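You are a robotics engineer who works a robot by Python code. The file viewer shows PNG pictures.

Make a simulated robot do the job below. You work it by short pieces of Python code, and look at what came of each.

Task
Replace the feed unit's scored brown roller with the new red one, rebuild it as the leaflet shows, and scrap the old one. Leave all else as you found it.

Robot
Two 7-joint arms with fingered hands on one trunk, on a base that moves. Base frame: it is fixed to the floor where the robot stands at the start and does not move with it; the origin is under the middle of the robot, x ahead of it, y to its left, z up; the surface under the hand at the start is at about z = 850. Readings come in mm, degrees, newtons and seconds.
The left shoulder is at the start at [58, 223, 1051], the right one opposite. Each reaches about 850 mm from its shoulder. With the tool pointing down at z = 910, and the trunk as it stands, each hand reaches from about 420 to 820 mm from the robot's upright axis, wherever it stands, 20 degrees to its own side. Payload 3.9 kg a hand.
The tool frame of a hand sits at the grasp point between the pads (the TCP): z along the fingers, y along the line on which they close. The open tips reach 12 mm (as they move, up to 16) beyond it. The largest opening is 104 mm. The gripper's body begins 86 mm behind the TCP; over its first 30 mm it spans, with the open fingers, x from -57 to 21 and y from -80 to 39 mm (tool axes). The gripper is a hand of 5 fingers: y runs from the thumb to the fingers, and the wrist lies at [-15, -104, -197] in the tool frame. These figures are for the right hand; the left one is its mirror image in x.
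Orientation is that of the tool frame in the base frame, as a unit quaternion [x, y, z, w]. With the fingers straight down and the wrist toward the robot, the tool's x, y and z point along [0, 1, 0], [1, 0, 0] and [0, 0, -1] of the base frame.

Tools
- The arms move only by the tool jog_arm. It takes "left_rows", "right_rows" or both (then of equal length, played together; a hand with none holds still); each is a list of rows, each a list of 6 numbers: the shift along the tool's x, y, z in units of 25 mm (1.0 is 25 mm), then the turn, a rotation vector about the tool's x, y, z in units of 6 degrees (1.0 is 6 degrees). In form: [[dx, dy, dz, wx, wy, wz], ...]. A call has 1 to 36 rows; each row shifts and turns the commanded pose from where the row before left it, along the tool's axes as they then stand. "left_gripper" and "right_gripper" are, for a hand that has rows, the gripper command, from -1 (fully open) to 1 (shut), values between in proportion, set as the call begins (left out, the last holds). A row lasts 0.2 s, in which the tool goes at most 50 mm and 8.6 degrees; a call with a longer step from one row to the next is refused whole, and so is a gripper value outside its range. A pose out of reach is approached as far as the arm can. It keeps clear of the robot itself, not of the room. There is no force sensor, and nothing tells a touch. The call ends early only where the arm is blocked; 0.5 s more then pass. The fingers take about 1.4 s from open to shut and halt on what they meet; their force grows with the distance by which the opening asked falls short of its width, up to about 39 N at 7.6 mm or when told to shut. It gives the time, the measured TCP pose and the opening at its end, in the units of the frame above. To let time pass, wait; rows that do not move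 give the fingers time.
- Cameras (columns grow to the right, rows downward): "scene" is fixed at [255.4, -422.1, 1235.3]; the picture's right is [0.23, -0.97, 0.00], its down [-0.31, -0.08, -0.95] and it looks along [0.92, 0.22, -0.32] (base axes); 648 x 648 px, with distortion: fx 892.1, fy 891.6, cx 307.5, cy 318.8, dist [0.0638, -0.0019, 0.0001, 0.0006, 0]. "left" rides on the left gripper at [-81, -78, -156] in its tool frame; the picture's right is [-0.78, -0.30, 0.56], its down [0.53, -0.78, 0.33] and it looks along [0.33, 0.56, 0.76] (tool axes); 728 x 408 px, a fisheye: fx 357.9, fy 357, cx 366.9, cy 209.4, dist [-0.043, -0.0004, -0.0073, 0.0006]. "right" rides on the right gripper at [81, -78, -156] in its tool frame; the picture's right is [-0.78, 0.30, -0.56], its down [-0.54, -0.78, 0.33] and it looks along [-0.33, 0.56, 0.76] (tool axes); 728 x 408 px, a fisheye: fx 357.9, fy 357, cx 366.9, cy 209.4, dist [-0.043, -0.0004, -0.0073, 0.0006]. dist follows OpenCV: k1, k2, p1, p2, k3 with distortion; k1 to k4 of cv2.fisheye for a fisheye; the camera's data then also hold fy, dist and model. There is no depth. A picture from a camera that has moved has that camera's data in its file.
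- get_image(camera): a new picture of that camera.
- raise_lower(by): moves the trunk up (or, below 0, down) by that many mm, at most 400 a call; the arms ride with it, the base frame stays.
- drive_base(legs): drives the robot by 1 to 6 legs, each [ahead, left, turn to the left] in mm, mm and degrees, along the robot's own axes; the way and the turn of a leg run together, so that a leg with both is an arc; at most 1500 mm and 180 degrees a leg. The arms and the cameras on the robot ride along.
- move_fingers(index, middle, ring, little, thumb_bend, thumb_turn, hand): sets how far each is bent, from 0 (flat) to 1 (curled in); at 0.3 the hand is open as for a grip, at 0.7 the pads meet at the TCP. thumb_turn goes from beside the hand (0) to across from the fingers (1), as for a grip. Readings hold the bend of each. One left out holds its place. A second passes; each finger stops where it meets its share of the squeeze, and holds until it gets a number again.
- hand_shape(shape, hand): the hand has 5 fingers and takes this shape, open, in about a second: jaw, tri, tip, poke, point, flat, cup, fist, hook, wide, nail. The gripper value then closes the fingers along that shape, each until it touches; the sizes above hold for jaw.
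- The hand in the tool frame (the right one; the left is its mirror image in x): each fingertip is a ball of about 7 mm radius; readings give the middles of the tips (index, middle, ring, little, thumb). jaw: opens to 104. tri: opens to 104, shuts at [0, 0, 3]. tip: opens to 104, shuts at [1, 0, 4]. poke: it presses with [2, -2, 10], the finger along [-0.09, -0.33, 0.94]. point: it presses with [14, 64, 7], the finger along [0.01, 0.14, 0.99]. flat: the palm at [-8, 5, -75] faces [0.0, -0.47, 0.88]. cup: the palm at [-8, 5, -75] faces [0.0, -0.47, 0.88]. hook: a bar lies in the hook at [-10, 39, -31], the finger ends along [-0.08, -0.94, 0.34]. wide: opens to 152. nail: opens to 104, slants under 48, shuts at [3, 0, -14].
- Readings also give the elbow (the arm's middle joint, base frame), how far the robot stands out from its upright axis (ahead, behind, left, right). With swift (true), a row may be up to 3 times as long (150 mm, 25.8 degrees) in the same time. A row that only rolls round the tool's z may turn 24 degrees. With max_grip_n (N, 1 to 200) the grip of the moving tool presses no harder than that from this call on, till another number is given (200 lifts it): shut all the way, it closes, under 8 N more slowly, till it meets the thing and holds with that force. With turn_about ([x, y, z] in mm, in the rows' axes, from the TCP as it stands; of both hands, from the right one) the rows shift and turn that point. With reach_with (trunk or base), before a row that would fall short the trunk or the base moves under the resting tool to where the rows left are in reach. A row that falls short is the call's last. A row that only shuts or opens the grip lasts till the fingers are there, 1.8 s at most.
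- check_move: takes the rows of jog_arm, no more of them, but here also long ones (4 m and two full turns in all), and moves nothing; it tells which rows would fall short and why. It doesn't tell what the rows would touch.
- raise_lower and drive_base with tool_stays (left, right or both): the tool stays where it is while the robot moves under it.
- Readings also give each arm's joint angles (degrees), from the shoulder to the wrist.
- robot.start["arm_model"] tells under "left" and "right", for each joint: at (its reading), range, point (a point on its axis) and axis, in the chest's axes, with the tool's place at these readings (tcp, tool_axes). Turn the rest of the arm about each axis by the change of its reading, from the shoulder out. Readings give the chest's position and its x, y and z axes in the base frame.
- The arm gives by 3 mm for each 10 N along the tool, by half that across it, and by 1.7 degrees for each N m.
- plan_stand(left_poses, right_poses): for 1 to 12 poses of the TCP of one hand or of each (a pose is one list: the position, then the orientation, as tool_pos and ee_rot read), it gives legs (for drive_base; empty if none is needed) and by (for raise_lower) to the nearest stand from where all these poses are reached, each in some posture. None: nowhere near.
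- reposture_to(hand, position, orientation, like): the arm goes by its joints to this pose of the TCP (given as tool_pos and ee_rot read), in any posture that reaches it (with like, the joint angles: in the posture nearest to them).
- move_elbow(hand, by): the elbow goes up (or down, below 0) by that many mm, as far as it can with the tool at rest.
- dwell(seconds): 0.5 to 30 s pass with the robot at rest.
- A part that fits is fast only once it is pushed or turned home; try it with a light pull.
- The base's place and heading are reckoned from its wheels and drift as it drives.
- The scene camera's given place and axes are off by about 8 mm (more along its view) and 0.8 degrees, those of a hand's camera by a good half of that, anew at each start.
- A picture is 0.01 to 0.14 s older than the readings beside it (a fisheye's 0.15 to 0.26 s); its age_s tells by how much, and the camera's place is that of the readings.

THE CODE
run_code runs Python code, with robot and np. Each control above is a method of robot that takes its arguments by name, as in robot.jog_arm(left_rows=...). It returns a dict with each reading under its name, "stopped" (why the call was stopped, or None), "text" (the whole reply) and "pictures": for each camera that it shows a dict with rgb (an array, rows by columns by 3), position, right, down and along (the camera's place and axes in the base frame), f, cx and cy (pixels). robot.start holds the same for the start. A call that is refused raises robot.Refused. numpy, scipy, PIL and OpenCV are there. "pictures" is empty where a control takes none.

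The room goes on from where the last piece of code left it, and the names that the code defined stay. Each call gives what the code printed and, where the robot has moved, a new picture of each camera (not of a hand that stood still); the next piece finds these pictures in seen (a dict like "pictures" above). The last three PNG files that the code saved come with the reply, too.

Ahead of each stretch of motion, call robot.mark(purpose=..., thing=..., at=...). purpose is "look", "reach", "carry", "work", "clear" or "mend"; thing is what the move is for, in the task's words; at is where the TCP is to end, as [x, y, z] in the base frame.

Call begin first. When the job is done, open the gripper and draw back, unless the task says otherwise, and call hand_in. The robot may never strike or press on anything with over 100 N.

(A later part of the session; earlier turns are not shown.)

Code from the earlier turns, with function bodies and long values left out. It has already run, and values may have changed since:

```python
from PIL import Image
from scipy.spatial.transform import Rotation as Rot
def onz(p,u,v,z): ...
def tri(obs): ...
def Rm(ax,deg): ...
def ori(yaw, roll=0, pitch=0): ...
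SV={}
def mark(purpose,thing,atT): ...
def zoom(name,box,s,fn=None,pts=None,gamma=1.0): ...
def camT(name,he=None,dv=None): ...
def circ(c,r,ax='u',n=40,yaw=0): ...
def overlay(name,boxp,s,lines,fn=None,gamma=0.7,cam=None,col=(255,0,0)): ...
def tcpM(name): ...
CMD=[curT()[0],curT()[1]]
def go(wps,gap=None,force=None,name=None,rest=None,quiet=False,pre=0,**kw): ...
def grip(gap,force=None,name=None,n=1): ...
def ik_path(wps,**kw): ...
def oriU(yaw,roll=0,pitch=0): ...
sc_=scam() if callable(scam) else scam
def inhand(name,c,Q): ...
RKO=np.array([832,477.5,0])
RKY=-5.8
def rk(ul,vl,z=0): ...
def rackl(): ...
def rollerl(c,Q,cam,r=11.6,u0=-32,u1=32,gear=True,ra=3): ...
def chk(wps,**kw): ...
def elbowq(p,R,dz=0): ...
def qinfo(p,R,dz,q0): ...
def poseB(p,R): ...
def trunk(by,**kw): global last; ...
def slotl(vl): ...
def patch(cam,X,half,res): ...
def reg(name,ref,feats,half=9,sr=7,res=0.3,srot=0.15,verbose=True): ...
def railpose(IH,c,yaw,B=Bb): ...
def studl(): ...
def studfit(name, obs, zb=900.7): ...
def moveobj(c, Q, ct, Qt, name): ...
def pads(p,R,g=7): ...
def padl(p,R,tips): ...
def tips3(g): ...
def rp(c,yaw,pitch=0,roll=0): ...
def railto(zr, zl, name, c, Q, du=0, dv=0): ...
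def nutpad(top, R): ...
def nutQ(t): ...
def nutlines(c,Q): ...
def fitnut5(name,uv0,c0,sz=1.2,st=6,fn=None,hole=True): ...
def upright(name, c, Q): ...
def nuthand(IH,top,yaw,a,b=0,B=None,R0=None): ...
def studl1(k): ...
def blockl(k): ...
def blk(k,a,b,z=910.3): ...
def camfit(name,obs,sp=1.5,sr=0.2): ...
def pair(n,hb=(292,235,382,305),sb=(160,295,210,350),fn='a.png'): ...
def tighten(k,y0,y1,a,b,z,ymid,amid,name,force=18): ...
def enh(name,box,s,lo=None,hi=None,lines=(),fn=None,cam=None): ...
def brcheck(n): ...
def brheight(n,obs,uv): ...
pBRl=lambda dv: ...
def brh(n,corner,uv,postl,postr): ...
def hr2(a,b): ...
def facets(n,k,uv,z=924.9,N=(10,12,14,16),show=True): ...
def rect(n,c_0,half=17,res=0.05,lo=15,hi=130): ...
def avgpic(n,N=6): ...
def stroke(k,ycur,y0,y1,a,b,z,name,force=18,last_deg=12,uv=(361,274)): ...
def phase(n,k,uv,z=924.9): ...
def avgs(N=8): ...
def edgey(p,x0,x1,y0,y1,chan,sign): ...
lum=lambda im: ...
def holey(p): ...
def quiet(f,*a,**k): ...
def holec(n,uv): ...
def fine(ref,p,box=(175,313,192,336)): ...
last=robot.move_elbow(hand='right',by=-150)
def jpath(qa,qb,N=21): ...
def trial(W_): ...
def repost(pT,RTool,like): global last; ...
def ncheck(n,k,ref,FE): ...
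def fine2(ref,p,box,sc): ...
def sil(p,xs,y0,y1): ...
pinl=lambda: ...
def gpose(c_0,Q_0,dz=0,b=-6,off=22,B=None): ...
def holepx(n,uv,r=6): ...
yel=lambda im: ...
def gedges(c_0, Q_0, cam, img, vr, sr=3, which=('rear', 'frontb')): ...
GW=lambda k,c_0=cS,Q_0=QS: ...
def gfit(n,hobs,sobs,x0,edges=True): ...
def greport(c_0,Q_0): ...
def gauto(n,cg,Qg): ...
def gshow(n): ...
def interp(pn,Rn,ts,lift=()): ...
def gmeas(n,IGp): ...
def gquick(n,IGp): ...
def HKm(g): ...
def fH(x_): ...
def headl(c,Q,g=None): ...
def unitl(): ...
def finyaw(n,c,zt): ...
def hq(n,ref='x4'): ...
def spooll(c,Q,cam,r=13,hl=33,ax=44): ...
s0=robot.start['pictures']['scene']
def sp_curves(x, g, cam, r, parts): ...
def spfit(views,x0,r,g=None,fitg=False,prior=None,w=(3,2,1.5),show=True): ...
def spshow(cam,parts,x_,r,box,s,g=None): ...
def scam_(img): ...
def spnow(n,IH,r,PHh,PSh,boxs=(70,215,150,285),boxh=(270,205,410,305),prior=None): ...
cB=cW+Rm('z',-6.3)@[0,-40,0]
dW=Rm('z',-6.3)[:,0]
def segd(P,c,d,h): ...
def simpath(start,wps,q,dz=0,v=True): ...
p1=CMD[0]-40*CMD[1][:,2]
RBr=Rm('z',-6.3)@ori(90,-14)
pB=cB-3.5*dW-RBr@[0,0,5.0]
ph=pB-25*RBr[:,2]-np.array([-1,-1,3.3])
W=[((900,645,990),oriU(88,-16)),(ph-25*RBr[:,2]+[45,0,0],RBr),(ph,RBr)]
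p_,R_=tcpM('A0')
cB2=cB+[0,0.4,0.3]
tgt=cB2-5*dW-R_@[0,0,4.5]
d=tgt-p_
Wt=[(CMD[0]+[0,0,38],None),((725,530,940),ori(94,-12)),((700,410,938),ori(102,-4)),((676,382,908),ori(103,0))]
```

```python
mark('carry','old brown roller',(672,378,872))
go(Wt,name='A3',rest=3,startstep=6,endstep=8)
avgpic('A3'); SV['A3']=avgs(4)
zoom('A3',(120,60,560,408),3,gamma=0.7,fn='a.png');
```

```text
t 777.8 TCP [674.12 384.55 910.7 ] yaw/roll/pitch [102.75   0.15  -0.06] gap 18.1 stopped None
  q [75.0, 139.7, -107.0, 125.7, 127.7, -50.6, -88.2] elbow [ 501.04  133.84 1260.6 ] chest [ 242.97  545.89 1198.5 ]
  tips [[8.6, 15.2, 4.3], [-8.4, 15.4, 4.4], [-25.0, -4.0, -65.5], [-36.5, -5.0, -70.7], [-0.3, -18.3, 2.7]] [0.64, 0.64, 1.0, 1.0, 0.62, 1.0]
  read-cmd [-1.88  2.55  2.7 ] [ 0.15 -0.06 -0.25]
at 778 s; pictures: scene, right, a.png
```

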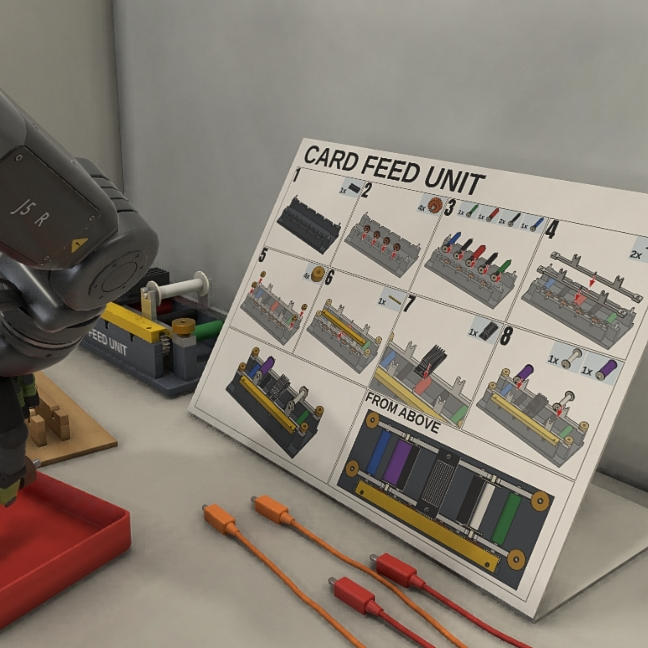

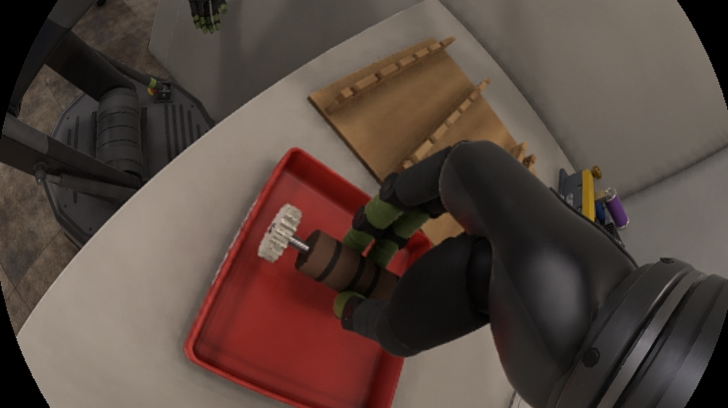

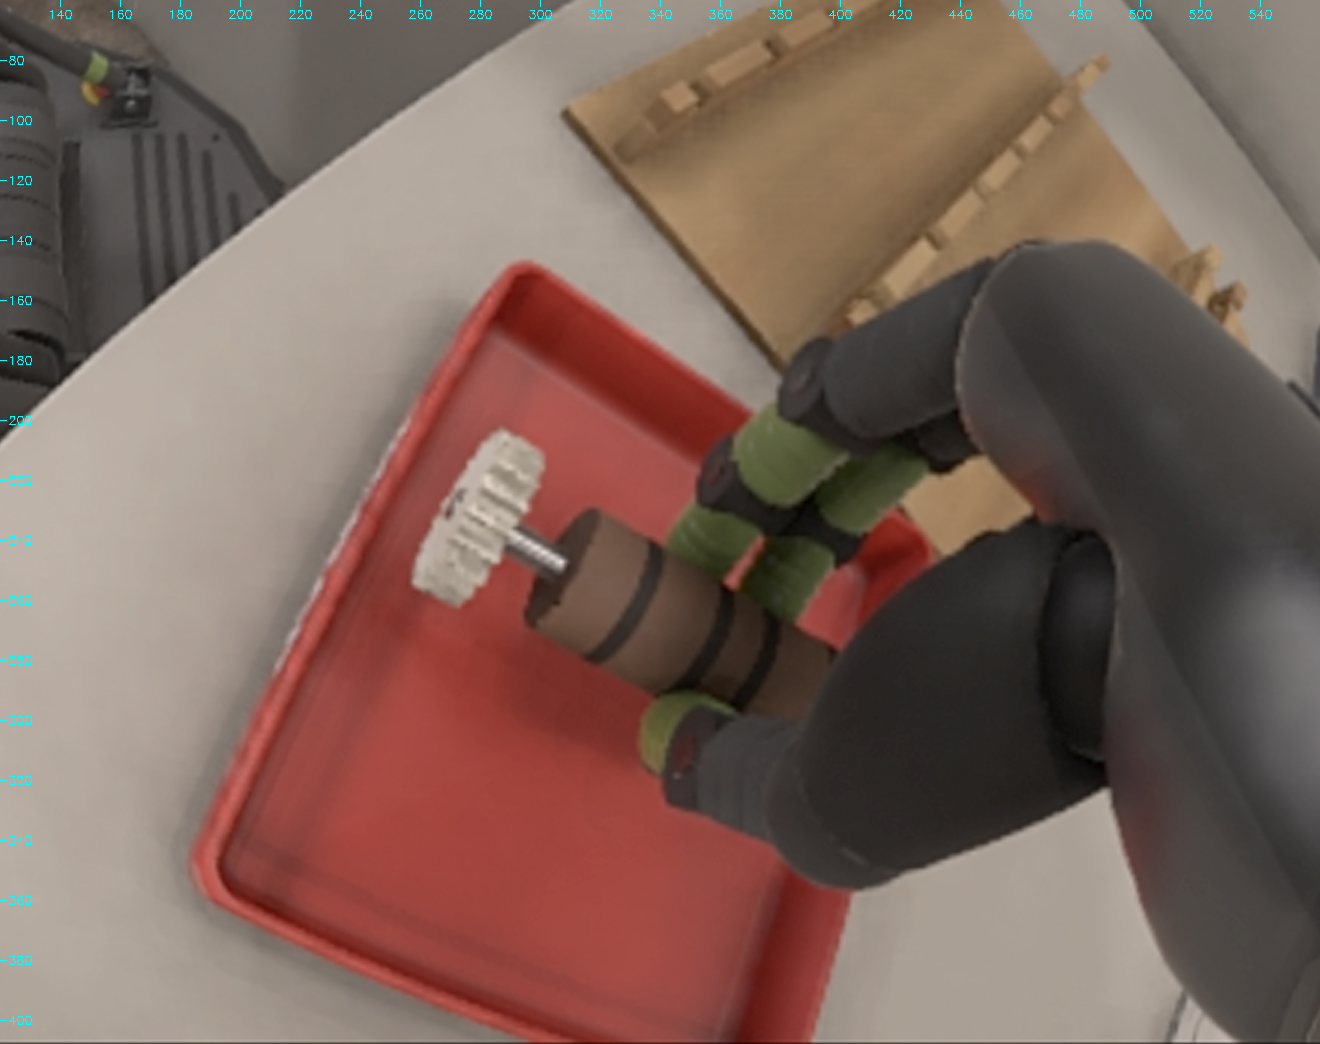

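```python
cam=camT('A3')
for nm,uv in dict(FL=(294,147),FR=(184,354),BL=(432,243),Br=(391,405),Br2=(403,362)).items(): print(nm,onz(cam,*uv,880))
print(tri([(cam,431,243),(sc_,8,460)]))
print(tri([(cam,404,249),(sc_,8,487)]))
e1=np.array([np.cos(np.radians(13.4)),np.sin(np.radians(13.4)),0]); e2=np.array([-e1[1],e1[0],0])
p_,R_=tcpM('A3')
for nm,uv,z in (('FL',(294,147),880),('FR',(184,354),880),('BL',(432,243),880),('Br',(391,405),880),('floorFL',(285,170),853),('floorBL',(404,249),853),('floorBr',(366,405),853)):
    d=onz(cam,*uv,z)-p_; print(nm,round(d@e1,1),round(d@e2,1))
# roller in hand
def fr(x_):
    Q=Rm('z',x_[3])@Rm('y',x_[4]); return rollerl(x_[:3],Q,cam,gear=False)+[circ([-56,0,0],15.3)@Q.T+x_[:3],circ([-48,0,0],15.3)@Q.T+x_[:3]]
c=p_+R_@[-5.25,0,5.2]
overlay('A3',(235,190,415,340),5,fr(np.r_[c,13,0]),fn='a.png');
```

```text
FL [600.37 438.4  880.  ]
FR [632.   296.37 880.  ]
BL [723.72 467.1  880.  ]
Br [753.45 343.85 880.  ]
Br2 [746.08 373.89 880.  ]
(array([727.68, 474.88, 870.86]), [array([-0.5, -0.4]), array([ 0.6, -0.4])])
(array([721.23, 468.44, 849.25]), [array([1. , 0.9]), array([-1.3,  0.7])])
FL -59.3 69.5
FR -61.4 -76.0
BL 67.4 68.8
Br 67.7 -58.0
floorFL -53.4 68.8
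floorBL 61.5 68.3
floorBr 67.8 -60.8
at 778 s; pictures: a.png
```

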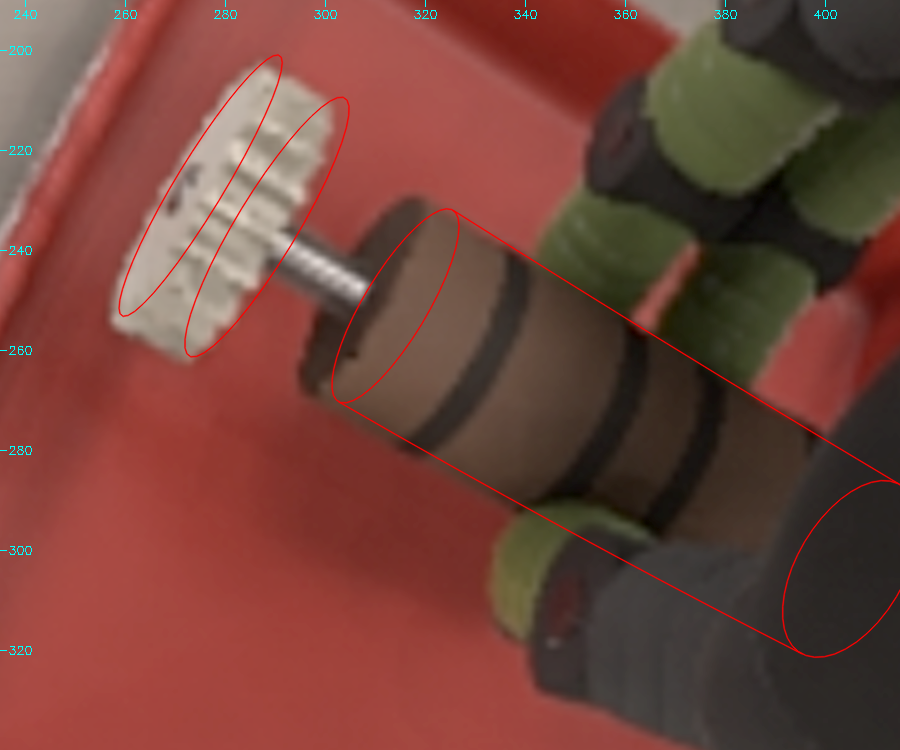

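```python
R=Rot.from_rotvec(np.radians(2.3)*e2).as_matrix()@CMD[1]
p=CMD[0]+6*e1-3*e2+[0,0,-39.5]
go([(p+[0,0,24],R),(p,R)],step=14,name='A4',rest=2,endstep=3)
zoom('A4',(170,90,490,408),3,gamma=0.7,fn='a.png')
zoom(avgs(3),(0,420,160,640),5,gamma=0.7,fn='b.png');
```

```text
t 779.4 TCP [681.25 380.27 869.5 ] yaw/roll/pitch [102.75  -0.2    2.17] gap 19.3 stopped None
  q [77.8, 134.3, -114.5, 120.3, 127.0, -48.3, -90.5] elbow [ 525.01  137.75 1240.2 ] chest [ 243.19  545.92 1198.5 ]
  tips [[8.9, 14.7, 3.0], [-8.4, 15.4, 4.4], [-25.0, -4.0, -65.5], [-36.5, -5.0, -70.7], [-0.3, -18.3, 2.7]] [0.64, 0.64, 1.0, 1.0, 0.62, 1.0]
  read-cmd [-1.28 -0.21  1.  ] [ 0.32 -0.07 -0.25]
at 779 s; pictures: scene, right, a.png, b.png
```

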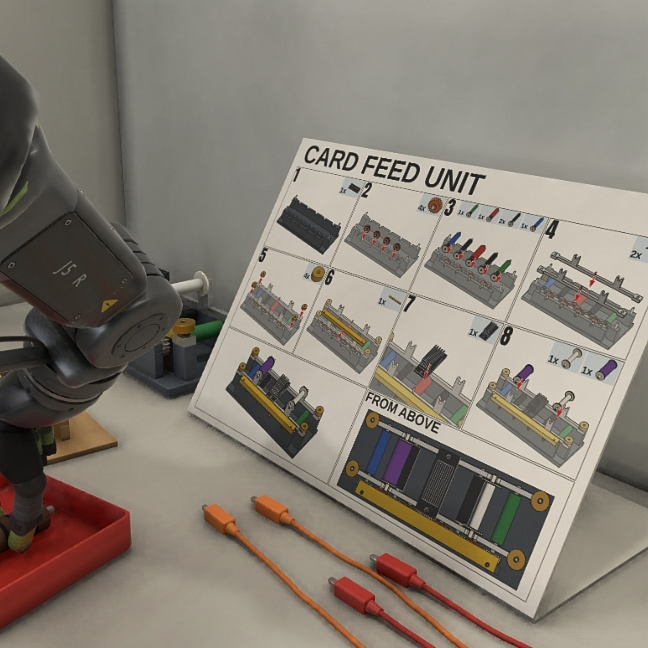

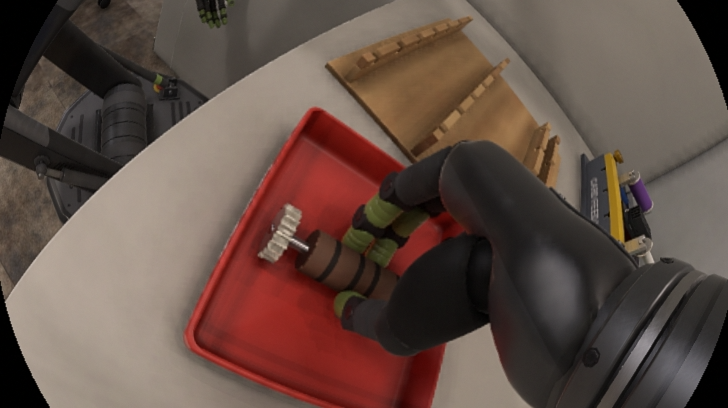

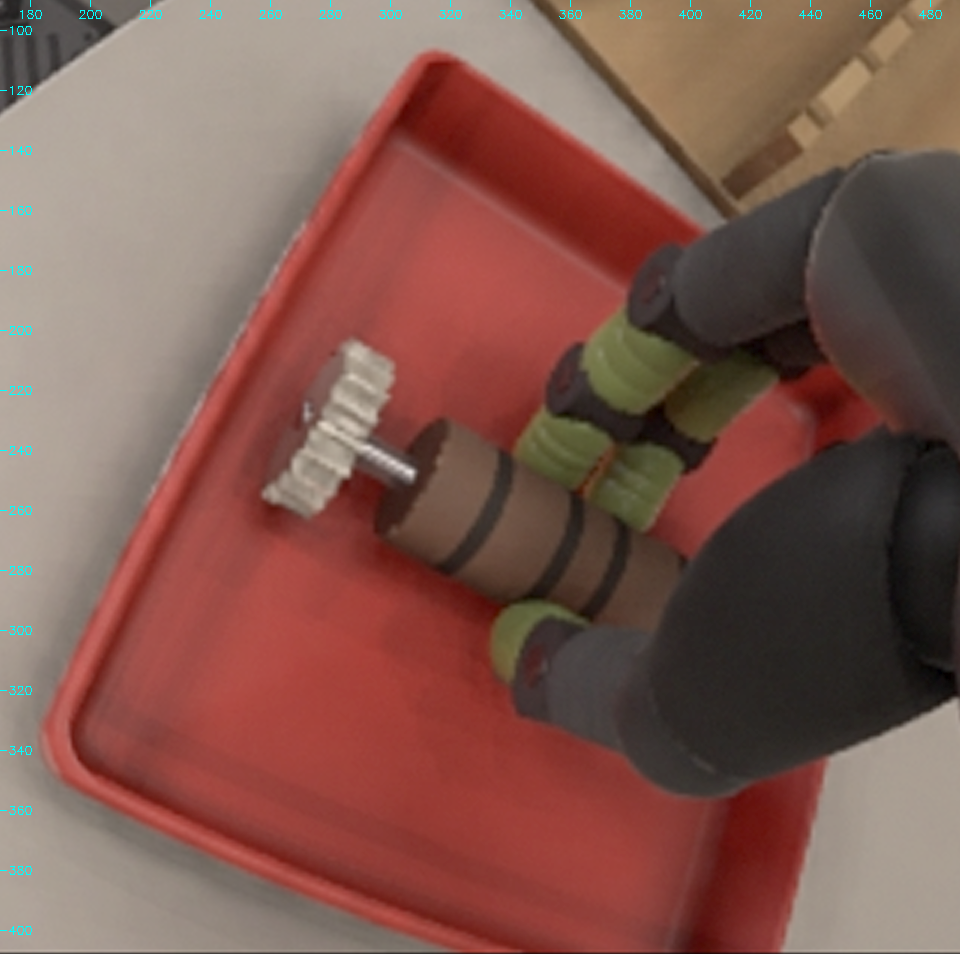

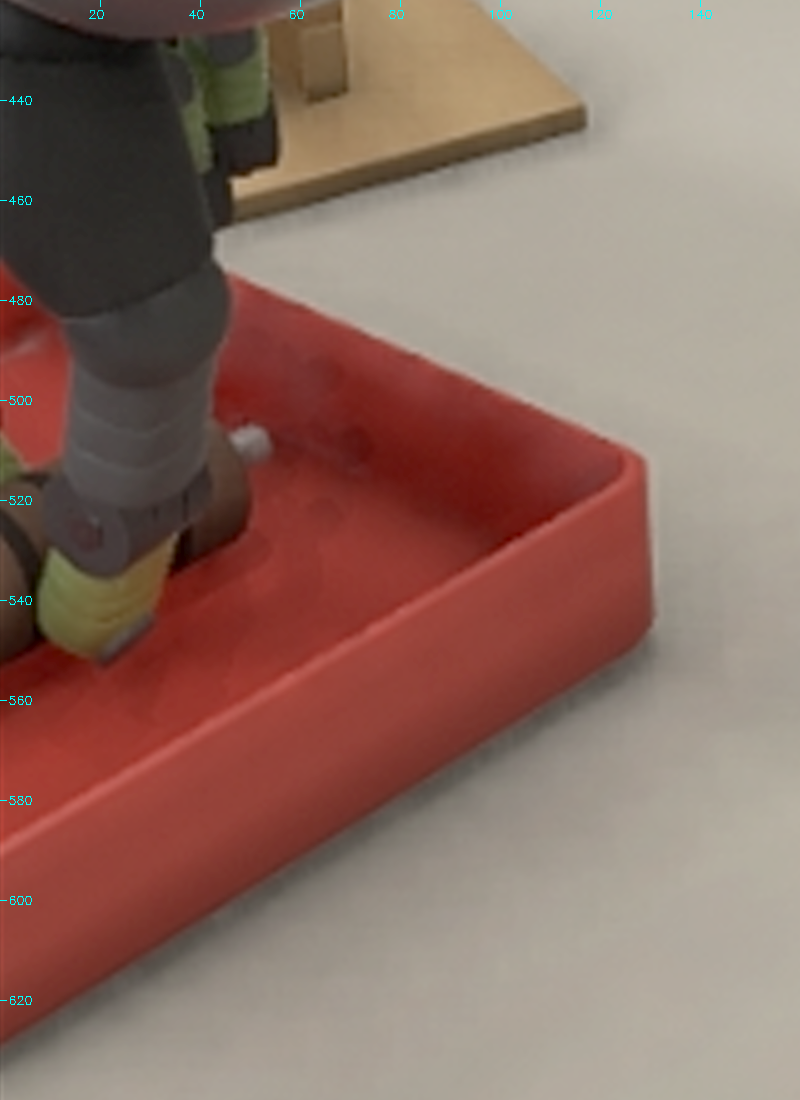

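```python
for ul,vl in ((610,506),(870.5,506),(870.5,783),(610,783),(740,645),(821,650)):
    print((ul,vl),rk(ul,vl)[:2].round(1),(rk(ul,vl)[:2]-[ul,vl]).round(1),round(np.linalg.norm(rk(ul,vl)[:2]-[ul,vl]),1))
a=overlay('z7',(0,0,280,330),3.5,rackl()); b=overlay('w1',(0,0,280,330),3.5,[ (l-RKO)@Rm('z',RKY)+[870.5,506,0] for l in rackl()])
Image.fromarray(np.hstack([a,b])).save('a.png')
g0=rk(821,650,882)
Wm=[(CMD[0]+[0,0,55],None),((765,500,950),ori(60)),(g0+[0,-15,50],ori(2)),(g0+[0,0,26],ori(-5.8)),(g0,ori(-5.8)),((821,650,882),ori(0))]
simpath(CMD,Wm,last['right_joint angles']); chk(Wm);
```

```text
(610, 506) [572.8 503.8] [-37.2  -2.2] 37.2
(870.5, 506) [832.  477.5] [-38.5 -28.5] 47.9
(870.5, 783) [860.  753.1] [-10.5 -29.9] 31.7
(610, 783) [600.8 779.4] [-9.2 -3.6] 9.9
(740, 645) [716.2 629. ] [-23.8 -16. ] 28.7
(821, 650) [797.3 625.8] [-23.7 -24.2] 33.9
[683. 380. 882.] [  77.  135. -112.  121.  127.  -50.  -89.] 0.0 [ 525.  132. 1244.]
[683. 381. 907.] [  75.  137. -107.  123.  129.  -53.  -87.] 0.0 [ 515.  131. 1254.]
[689. 390. 925.] [  74.  137. -103.  124.  129.  -52.  -82.] 0.0 [ 512.  132. 1261.]
[701. 408. 930.] [  72.  136. -101.  126.  128.  -46.  -74.] 0.0 [ 521.  135. 1267.]
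[714. 426. 934.] [ 69. 134. -98. 128. 127. -39. -65.] 0.0 [ 533.  140. 1276.]
[726. 443. 937.] [ 64. 132. -95. 129. 124. -32. -55.] 0.0 [ 548.  148. 1289.]
[738. 461. 941.] [ 57. 130. -90. 131. 120. -24. -43.] 0.0 [ 567.  163. 1309.]
[751. 479. 945.] [ 42. 129. -80. 132. 116. -13. -29.] 0.0 [ 593.  192. 1342.]
[762. 496. 949.] [ 47. 126. -79. 133.  84. -18.   9.] 0.0 [ 600.  184. 1321.]
[768. 510. 948.] [ 56. 122. -82. 135.  67. -27.  29.] 0.0 [ 607.  176. 1292.]
[772. 523. 946.] [ 61. 119. -84. 136.  57. -34.  44.] 0.0 [ 618.  177. 1270.]
[775. 535. 944.] [ 64. 115. -85. 138.  50. -42.  56.] 0.0 [ 633.  183. 1255.]
[779. 547. 942.] [ 65. 111. -85. 138.  46. -50.  67.] 0.0 [ 651.  194. 1241.]
[782. 559. 940.] [ 66. 106. -84. 138.  43. -58.  76.] 0.0 [ 670.  208. 1229.]
[786. 572. 938.] [ 67. 101. -84. 138.  42. -66.  83.] 0.0 [ 689.  226. 1217.]
[790. 584. 936.] [ 68.  96. -83. 137.  41. -74.  90.] 0.0 [ 707.  247. 1205.]
[793. 596. 934.] [ 68.  91. -83. 135.  42. -81.  97.] 0.0 [ 723.  269. 1194.]
[796. 609. 931.] [ 69.  86. -82. 132.  42. -88. 103.] 0.0 [ 736.  293. 1183.]
[797. 621. 916.] [ 68.  80. -83. 129.  42. -93. 110.] 0.0 [ 748.  319. 1169.]
[798. 627. 888.] [ 65.  77. -85. 126.  39. -92. 114.] 0.0 [ 752.  334. 1158.]
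[811. 640. 882.] [ 65.  76. -85. 123.  38. -88. 110.] 0.0 [ 754.  340. 1155.]
[821. 650. 882.] [ 66.  75. -85. 120.  38. -86. 107.] 0.0 [ 755.  344. 1154.]
leaf 144 max err 0.0
22 every row is in reach
right fingertips at the last pose, as now bent (base frame): [[1062.0, 62.0, 881.0], [1052.0, 49.0, 880.0], [1027.0, 45.0, 950.0], [1019.0, 36.0, 955.0], [1030.0, 74.0, 881.0]]
at 779 s; pictures: scene, a.png
```

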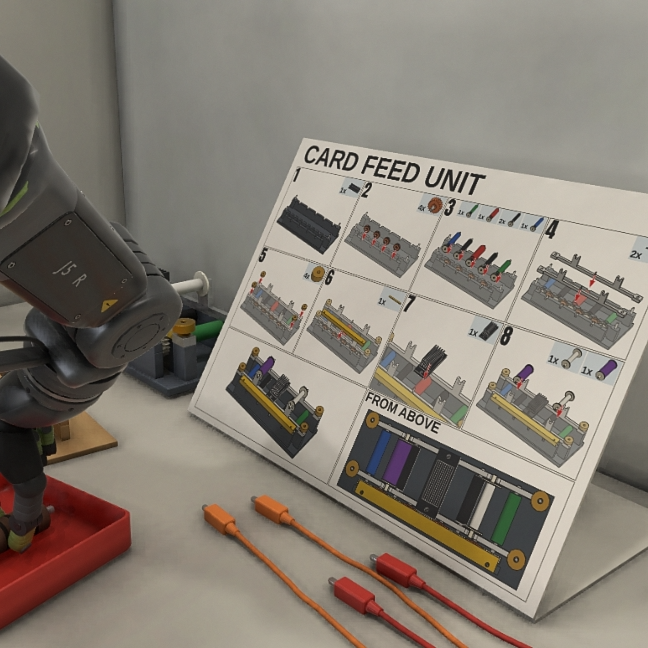

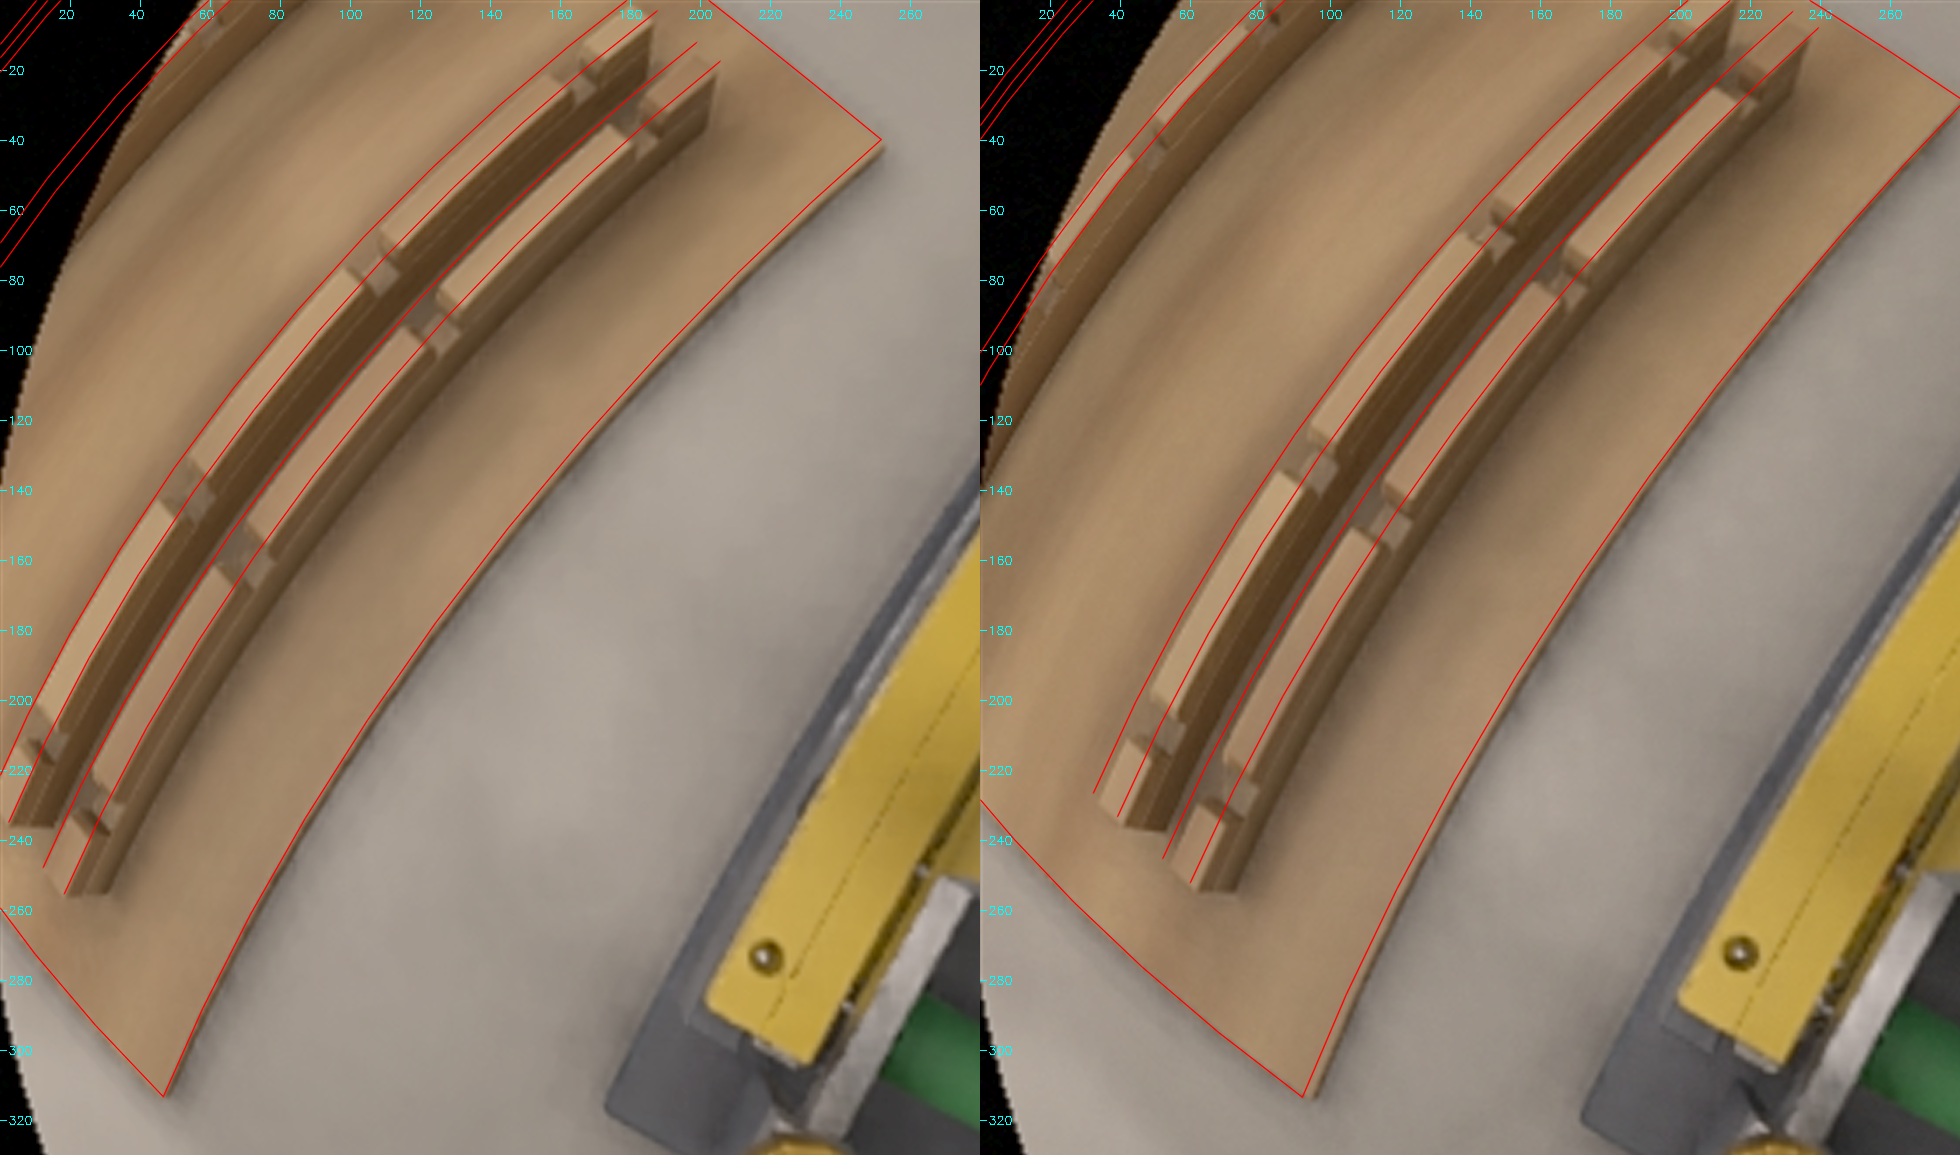

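```python
p1=CMD[0]+[0,0,56]
mark('clear','old brown roller',p1)
go([(p1,None)],gap=48,pre=4,name='A5',rest=1,startstep=6,endstep=15)
zoom('A5',(170,120,490,408),3,gamma=0.7,fn='a.png');
```

```text
t 782.7 TCP [681.11 380.65 927.1 ] yaw/roll/pitch [102.75  -0.26   2.01] gap 47.3 stopped None
  q [74.3, 139.2, -102.7, 124.1, 130.1, -55.1, -86.3] elbow [ 506.06  135.02 1261.5 ] chest [ 242.77  546.   1198.5 ]
  tips [[9.4, 30.5, 3.5], [-8.5, 30.6, 3.8], [-24.2, -6.8, -55.4], [-35.5, -8.3, -62.2], [-0.4, -32.1, 3.2]] [0.52, 0.52, 0.95, 0.96, 0.52, 1.0]
  read-cmd [-1.42  0.18  2.6 ] [ 0.26 -0.23 -0.25]
at 783 s; pictures: scene, right, a.png
```

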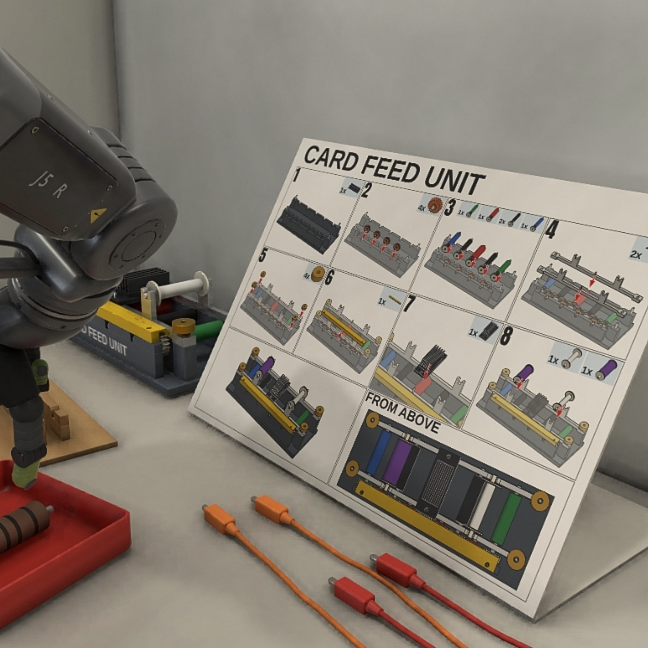

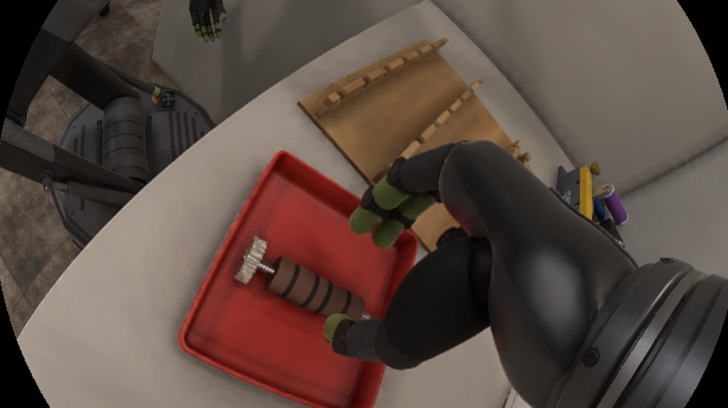

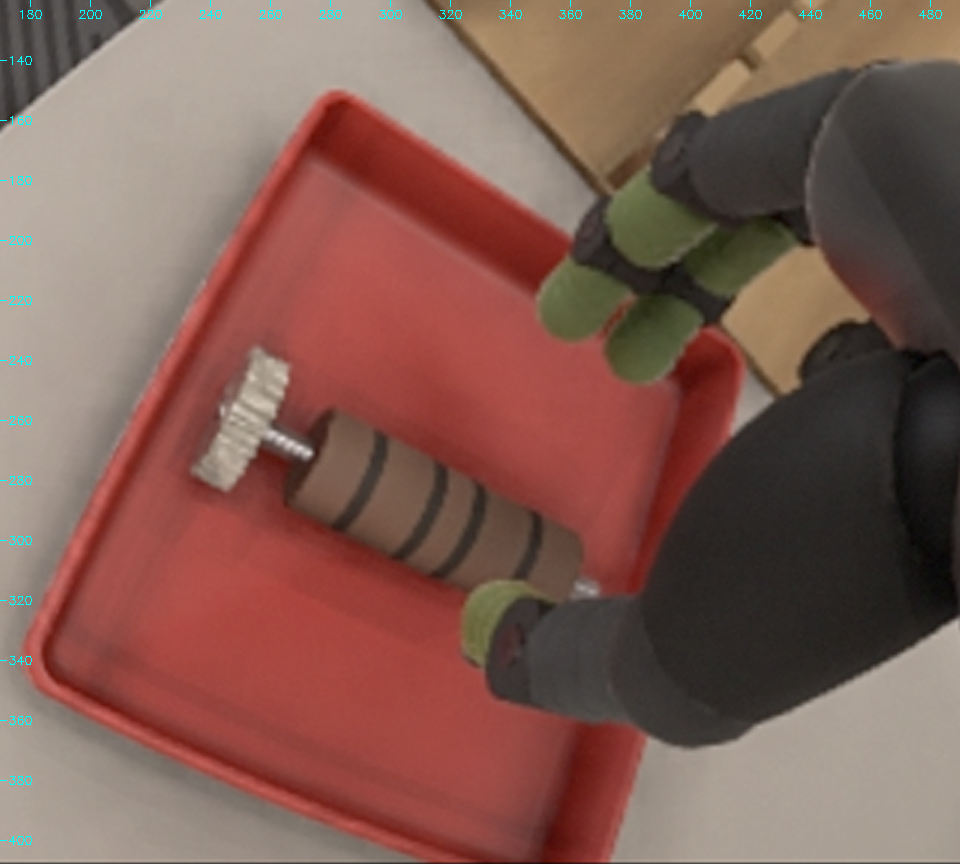

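```python
g0=rk(821.5,646,877.5)
Wm=[((735,500,948),ori(82,-14)),((775,585,948),ori(42,-10)),(g0+[0,-4,50],ori(0)),(g0+[0,0,22],ori(-5.8))]
simpath(CMD,Wm,last['right_joint angles']); chk(Wm);
```

```text
[688. 392. 927.] [  72.  137. -101.  125.  128.  -52.  -81.] 0.0 [ 516.  134. 1266.]
[697. 414. 931.] [ 69. 134. -97. 128. 124. -46. -70.] 0.0 [ 536.  141. 1277.]
[710. 443. 937.] [ 62. 129. -90. 131. 117. -40. -53.] 0.0 [ 566.  156. 1290.]
[723. 473. 943.] [ 57. 124. -81. 132. 105. -39. -32.] 0.0 [ 598.  172. 1293.]
[735. 499. 947.] [ 55. 118. -74. 133.  94. -44. -12.] 0.0 [ 627.  187. 1283.]
[742. 514. 948.] [ 55. 116. -73. 134.  86. -44.   1.] 0.0 [ 637.  192. 1276.]
[748. 528. 948.] [ 55. 113. -72. 134.  79. -46.  13.] 0.0 [ 647.  197. 1268.]
[754. 541. 948.] [ 56. 110. -71. 135.  71. -49.  25.] 0.0 [ 659.  204. 1258.]
[761. 554. 948.] [ 57. 107. -71. 135.  65. -54.  36.] 0.0 [ 671.  213. 1247.]
[767. 568. 948.] [ 57. 103. -70. 135.  60. -59.  46.] 0.0 [ 684.  224. 1235.]
[773. 580. 948.] [ 58.  99. -69. 135.  56. -64.  55.] 0.0 [ 698.  238. 1222.]
[777. 588. 946.] [ 58.  97. -69. 135.  52. -69.  63.] 0.0 [ 706.  247. 1214.]
[781. 593. 943.] [ 58.  94. -70. 135.  49. -72.  71.] 0.0 [ 712.  255. 1207.]
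[784. 598. 940.] [ 58.  92. -70. 134.  47. -76.  78.] 0.0 [ 719.  264. 1200.]
[787. 603. 937.] [ 58.  90. -70. 134.  45. -80.  85.] 0.0 [ 725.  273. 1193.]
[790. 607. 934.] [ 57.  88. -70. 133.  44. -83.  91.] 0.0 [ 730.  283. 1185.]
[794. 612. 931.] [ 57.  85. -70. 132.  43. -87.  98.] 0.0 [ 736.  294. 1177.]
[797. 617. 927.] [ 57.  83. -70. 131.  42. -91. 104.] 0.0 [ 741.  305. 1169.]
[797. 620. 912.] [ 56.  80. -71. 129.  40. -93. 109.] 0.0 [ 745.  317. 1158.]
[797. 622. 900.] [ 55.  78. -72. 127.  39. -94. 112.] 0.0 [ 747.  324. 1151.]
leaf 152 max err 0.0
20 every row is in reach
right fingertips at the last pose, as now bent (base frame): [[1037.0, 41.0, 898.0], [1027.0, 28.0, 898.0], [987.0, 40.0, 957.0], [979.0, 32.0, 964.0], [984.0, 75.0, 899.0]]
at 783 s; pictures: scene
```

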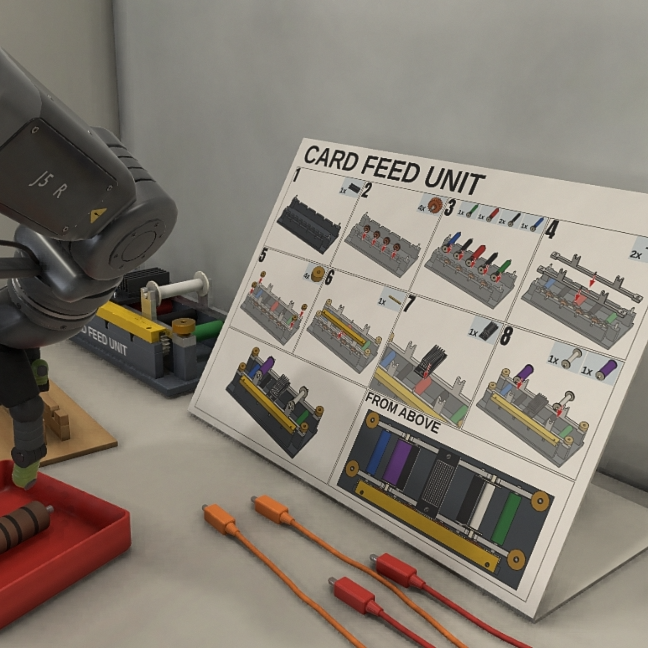

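```python
mark('mend','parts rack, pushed out of place earlier',g0)
go(Wm,name='A6',rest=3,endstep=8)
overlay('A6',(200,130,520,408),3,rackl(),fn='a.png');
```

```text
t 787.3 TCP [795.5  621.64 902.2 ] yaw/roll/pitch [-5.81  0.16  0.04] gap 47.4 stopped None
  q [43.2, 77.5, -58.9, 128.7, 37.7, -96.2, 110.1] elbow [ 744.47  324.26 1139.  ] chest [ 245.09  546.52 1199.9 ]
  tips [[9.4, 30.5, 3.5], [-8.5, 30.6, 3.8], [-24.2, -6.8, -55.4], [-35.5, -8.3, -62.2], [-0.4, -32.1, 3.2]] [0.52, 0.52, 0.95, 0.96, 0.52, 1.0]
  read-cmd [-1.9  -0.09  2.7 ] [ 0.16  0.04 -0.01]
at 787 s; pictures: scene, right, a.png
```

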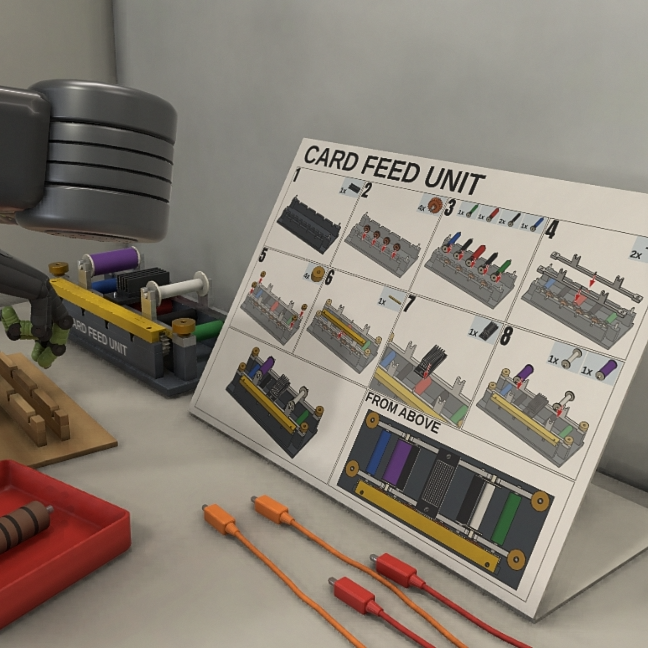

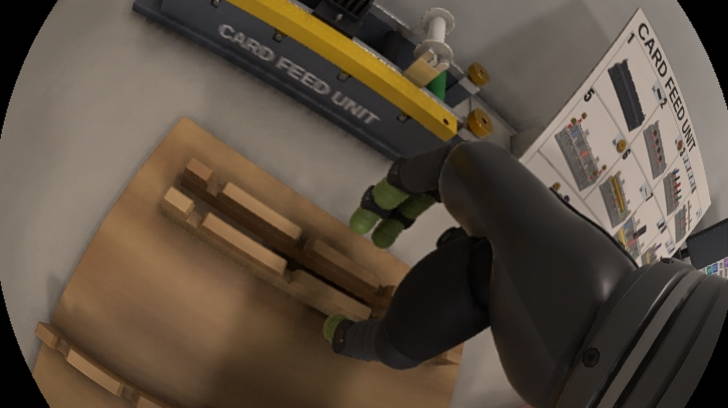

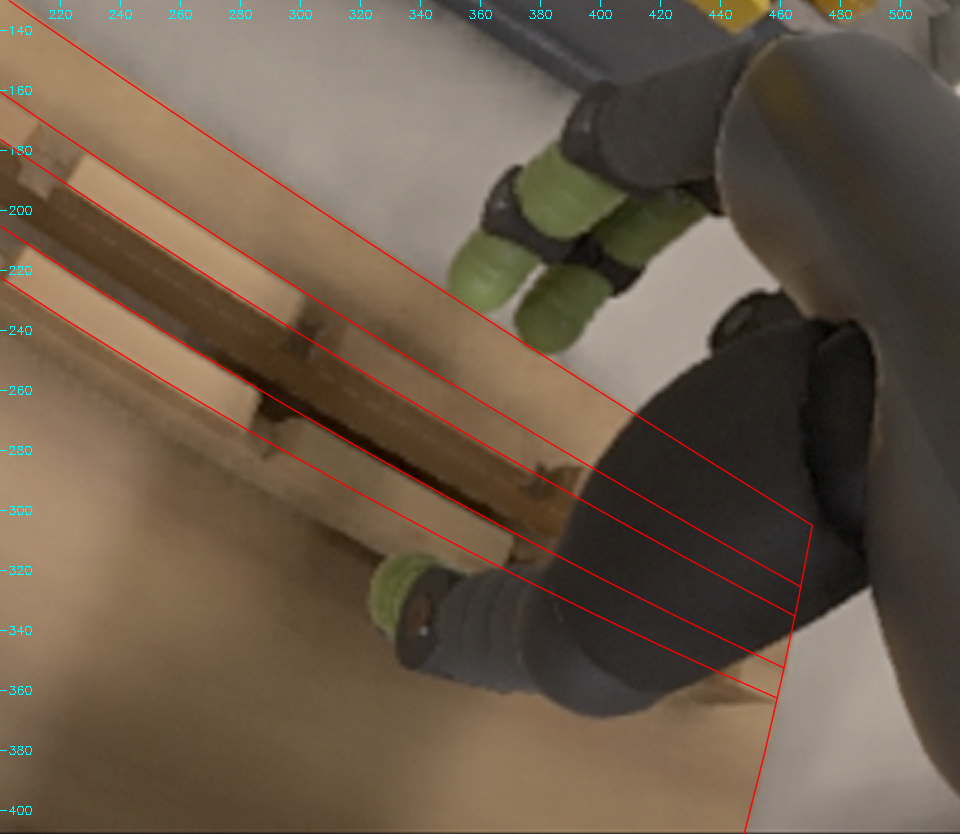

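```python
go([(CMD[0]+[1.0,0,-24.5],None)],step=14,rest=1)
grip(22,25,'A7',n=2)
print(tcpM('A7')[0])
```

```text
t 788.6 TCP [799.08 620.36 877.4 ] yaw/roll/pitch [-5.71  0.16  0.04] gap 47.4 stopped None
  q [40.6, 76.4, -60.5, 126.4, 34.5, -93.3, 111.2] elbow [ 742.56  323.67 1133.6 ] chest [ 245.12  546.66 1199.9 ]
  tips [[9.4, 30.5, 3.5], [-8.5, 30.6, 3.8], [-24.2, -6.8, -55.4], [-35.5, -8.3, -62.2], [-0.4, -32.1, 3.2]] [0.52, 0.52, 0.95, 0.96, 0.52, 1.0]
  read-cmd [ 0.68 -1.38  2.4 ] [0.16 0.04 0.09]
t 790.2 TCP [799.19 620.19 877.5 ] yaw/roll/pitch [-5.81  0.16  0.04] gap 24.1 stopped None
  q [40.6, 76.4, -60.5, 126.5, 34.5, -93.5, 111.2] elbow [ 742.56  323.67 1133.6 ] chest [ 245.17  546.58 1199.9 ]
  tips [[8.5, 20.3, 2.6], [-7.7, 18.8, 3.4], [-24.0, -6.8, -63.5], [-36.3, -7.3, -68.9], [-0.1, -19.6, 1.6]] [0.61, 0.61, 1.0, 1.0, 0.6, 1.0]
  read-cmd [ 0.79 -1.54  2.5 ] [ 0.16  0.04 -0.01]
[799.19 620.19 877.5 ]
at 790 s; pictures: scene, right
```

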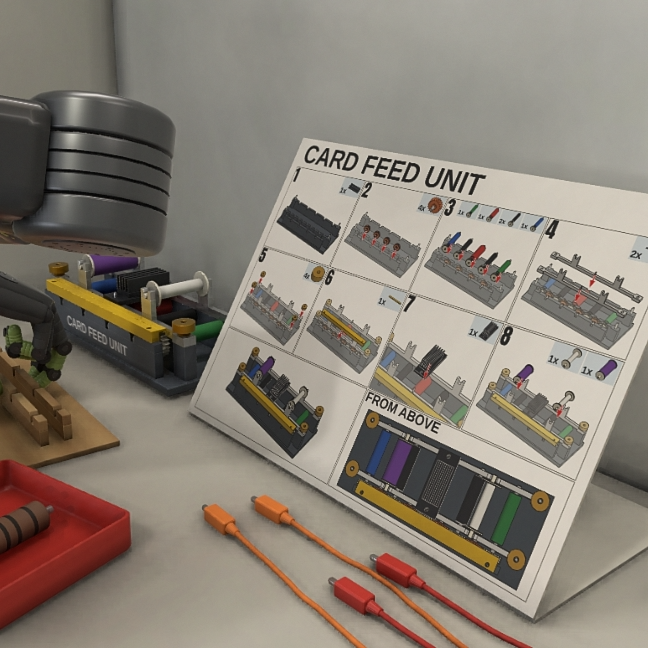

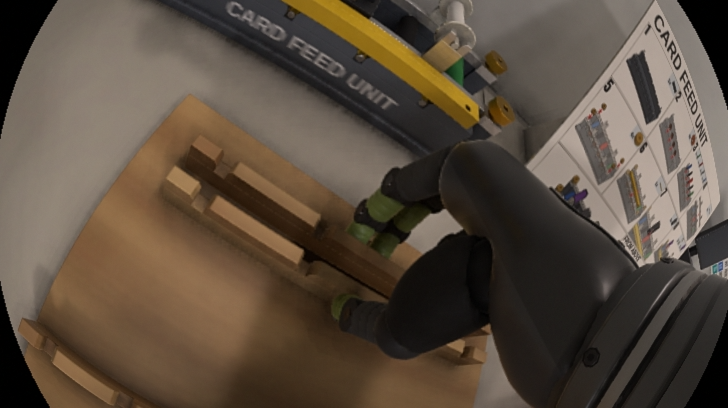

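```python
mark('mend','parts rack, pushed out of place earlier',(820.5,644.5,877.5))
go([(CMD[0]+[21.8,24.0,0.3],Rm('z',5.8)@CMD[1])],step=8,astep=1.5,name='A8',rest=2)
SV['A8']=avgs(4)
orig=[(l-RKO)@Rm('z',RKY)+[870.5,506,0] for l in rackl()]
Image.fromarray(np.hstack([overlay(SV[n],(0,320,200,480),4,orig,cam=sc_) for n in ('h3','A8')])).save('a.png')
overlay('A8',(0,60,520,408),2,orig,fn='b.png');
```

```text
t 792.3 TCP [818.14 643.54 878.6 ] yaw/roll/pitch [-0.18 -0.05 -0.1 ] gap 25.3 stopped None
  q [42.2, 74.4, -59.8, 121.7, 34.0, -89.2, 103.0] elbow [ 744.59  337.88 1125.7 ] chest [ 245.12  546.66 1199.9 ]
  tips [[9.1, 18.6, 4.2], [-9.1, 19.6, 3.8], [-24.9, -5.9, -66.4], [-36.7, -6.0, -71.0], [0.0, -20.2, 3.0]] [0.61, 0.61, 1.0, 1.0, 0.6, 1.0]
  read-cmd [-2.05 -2.2   3.3 ] [-0.05 -0.1  -0.18]
at 792 s; pictures: scene, right, a.png, b.png
```

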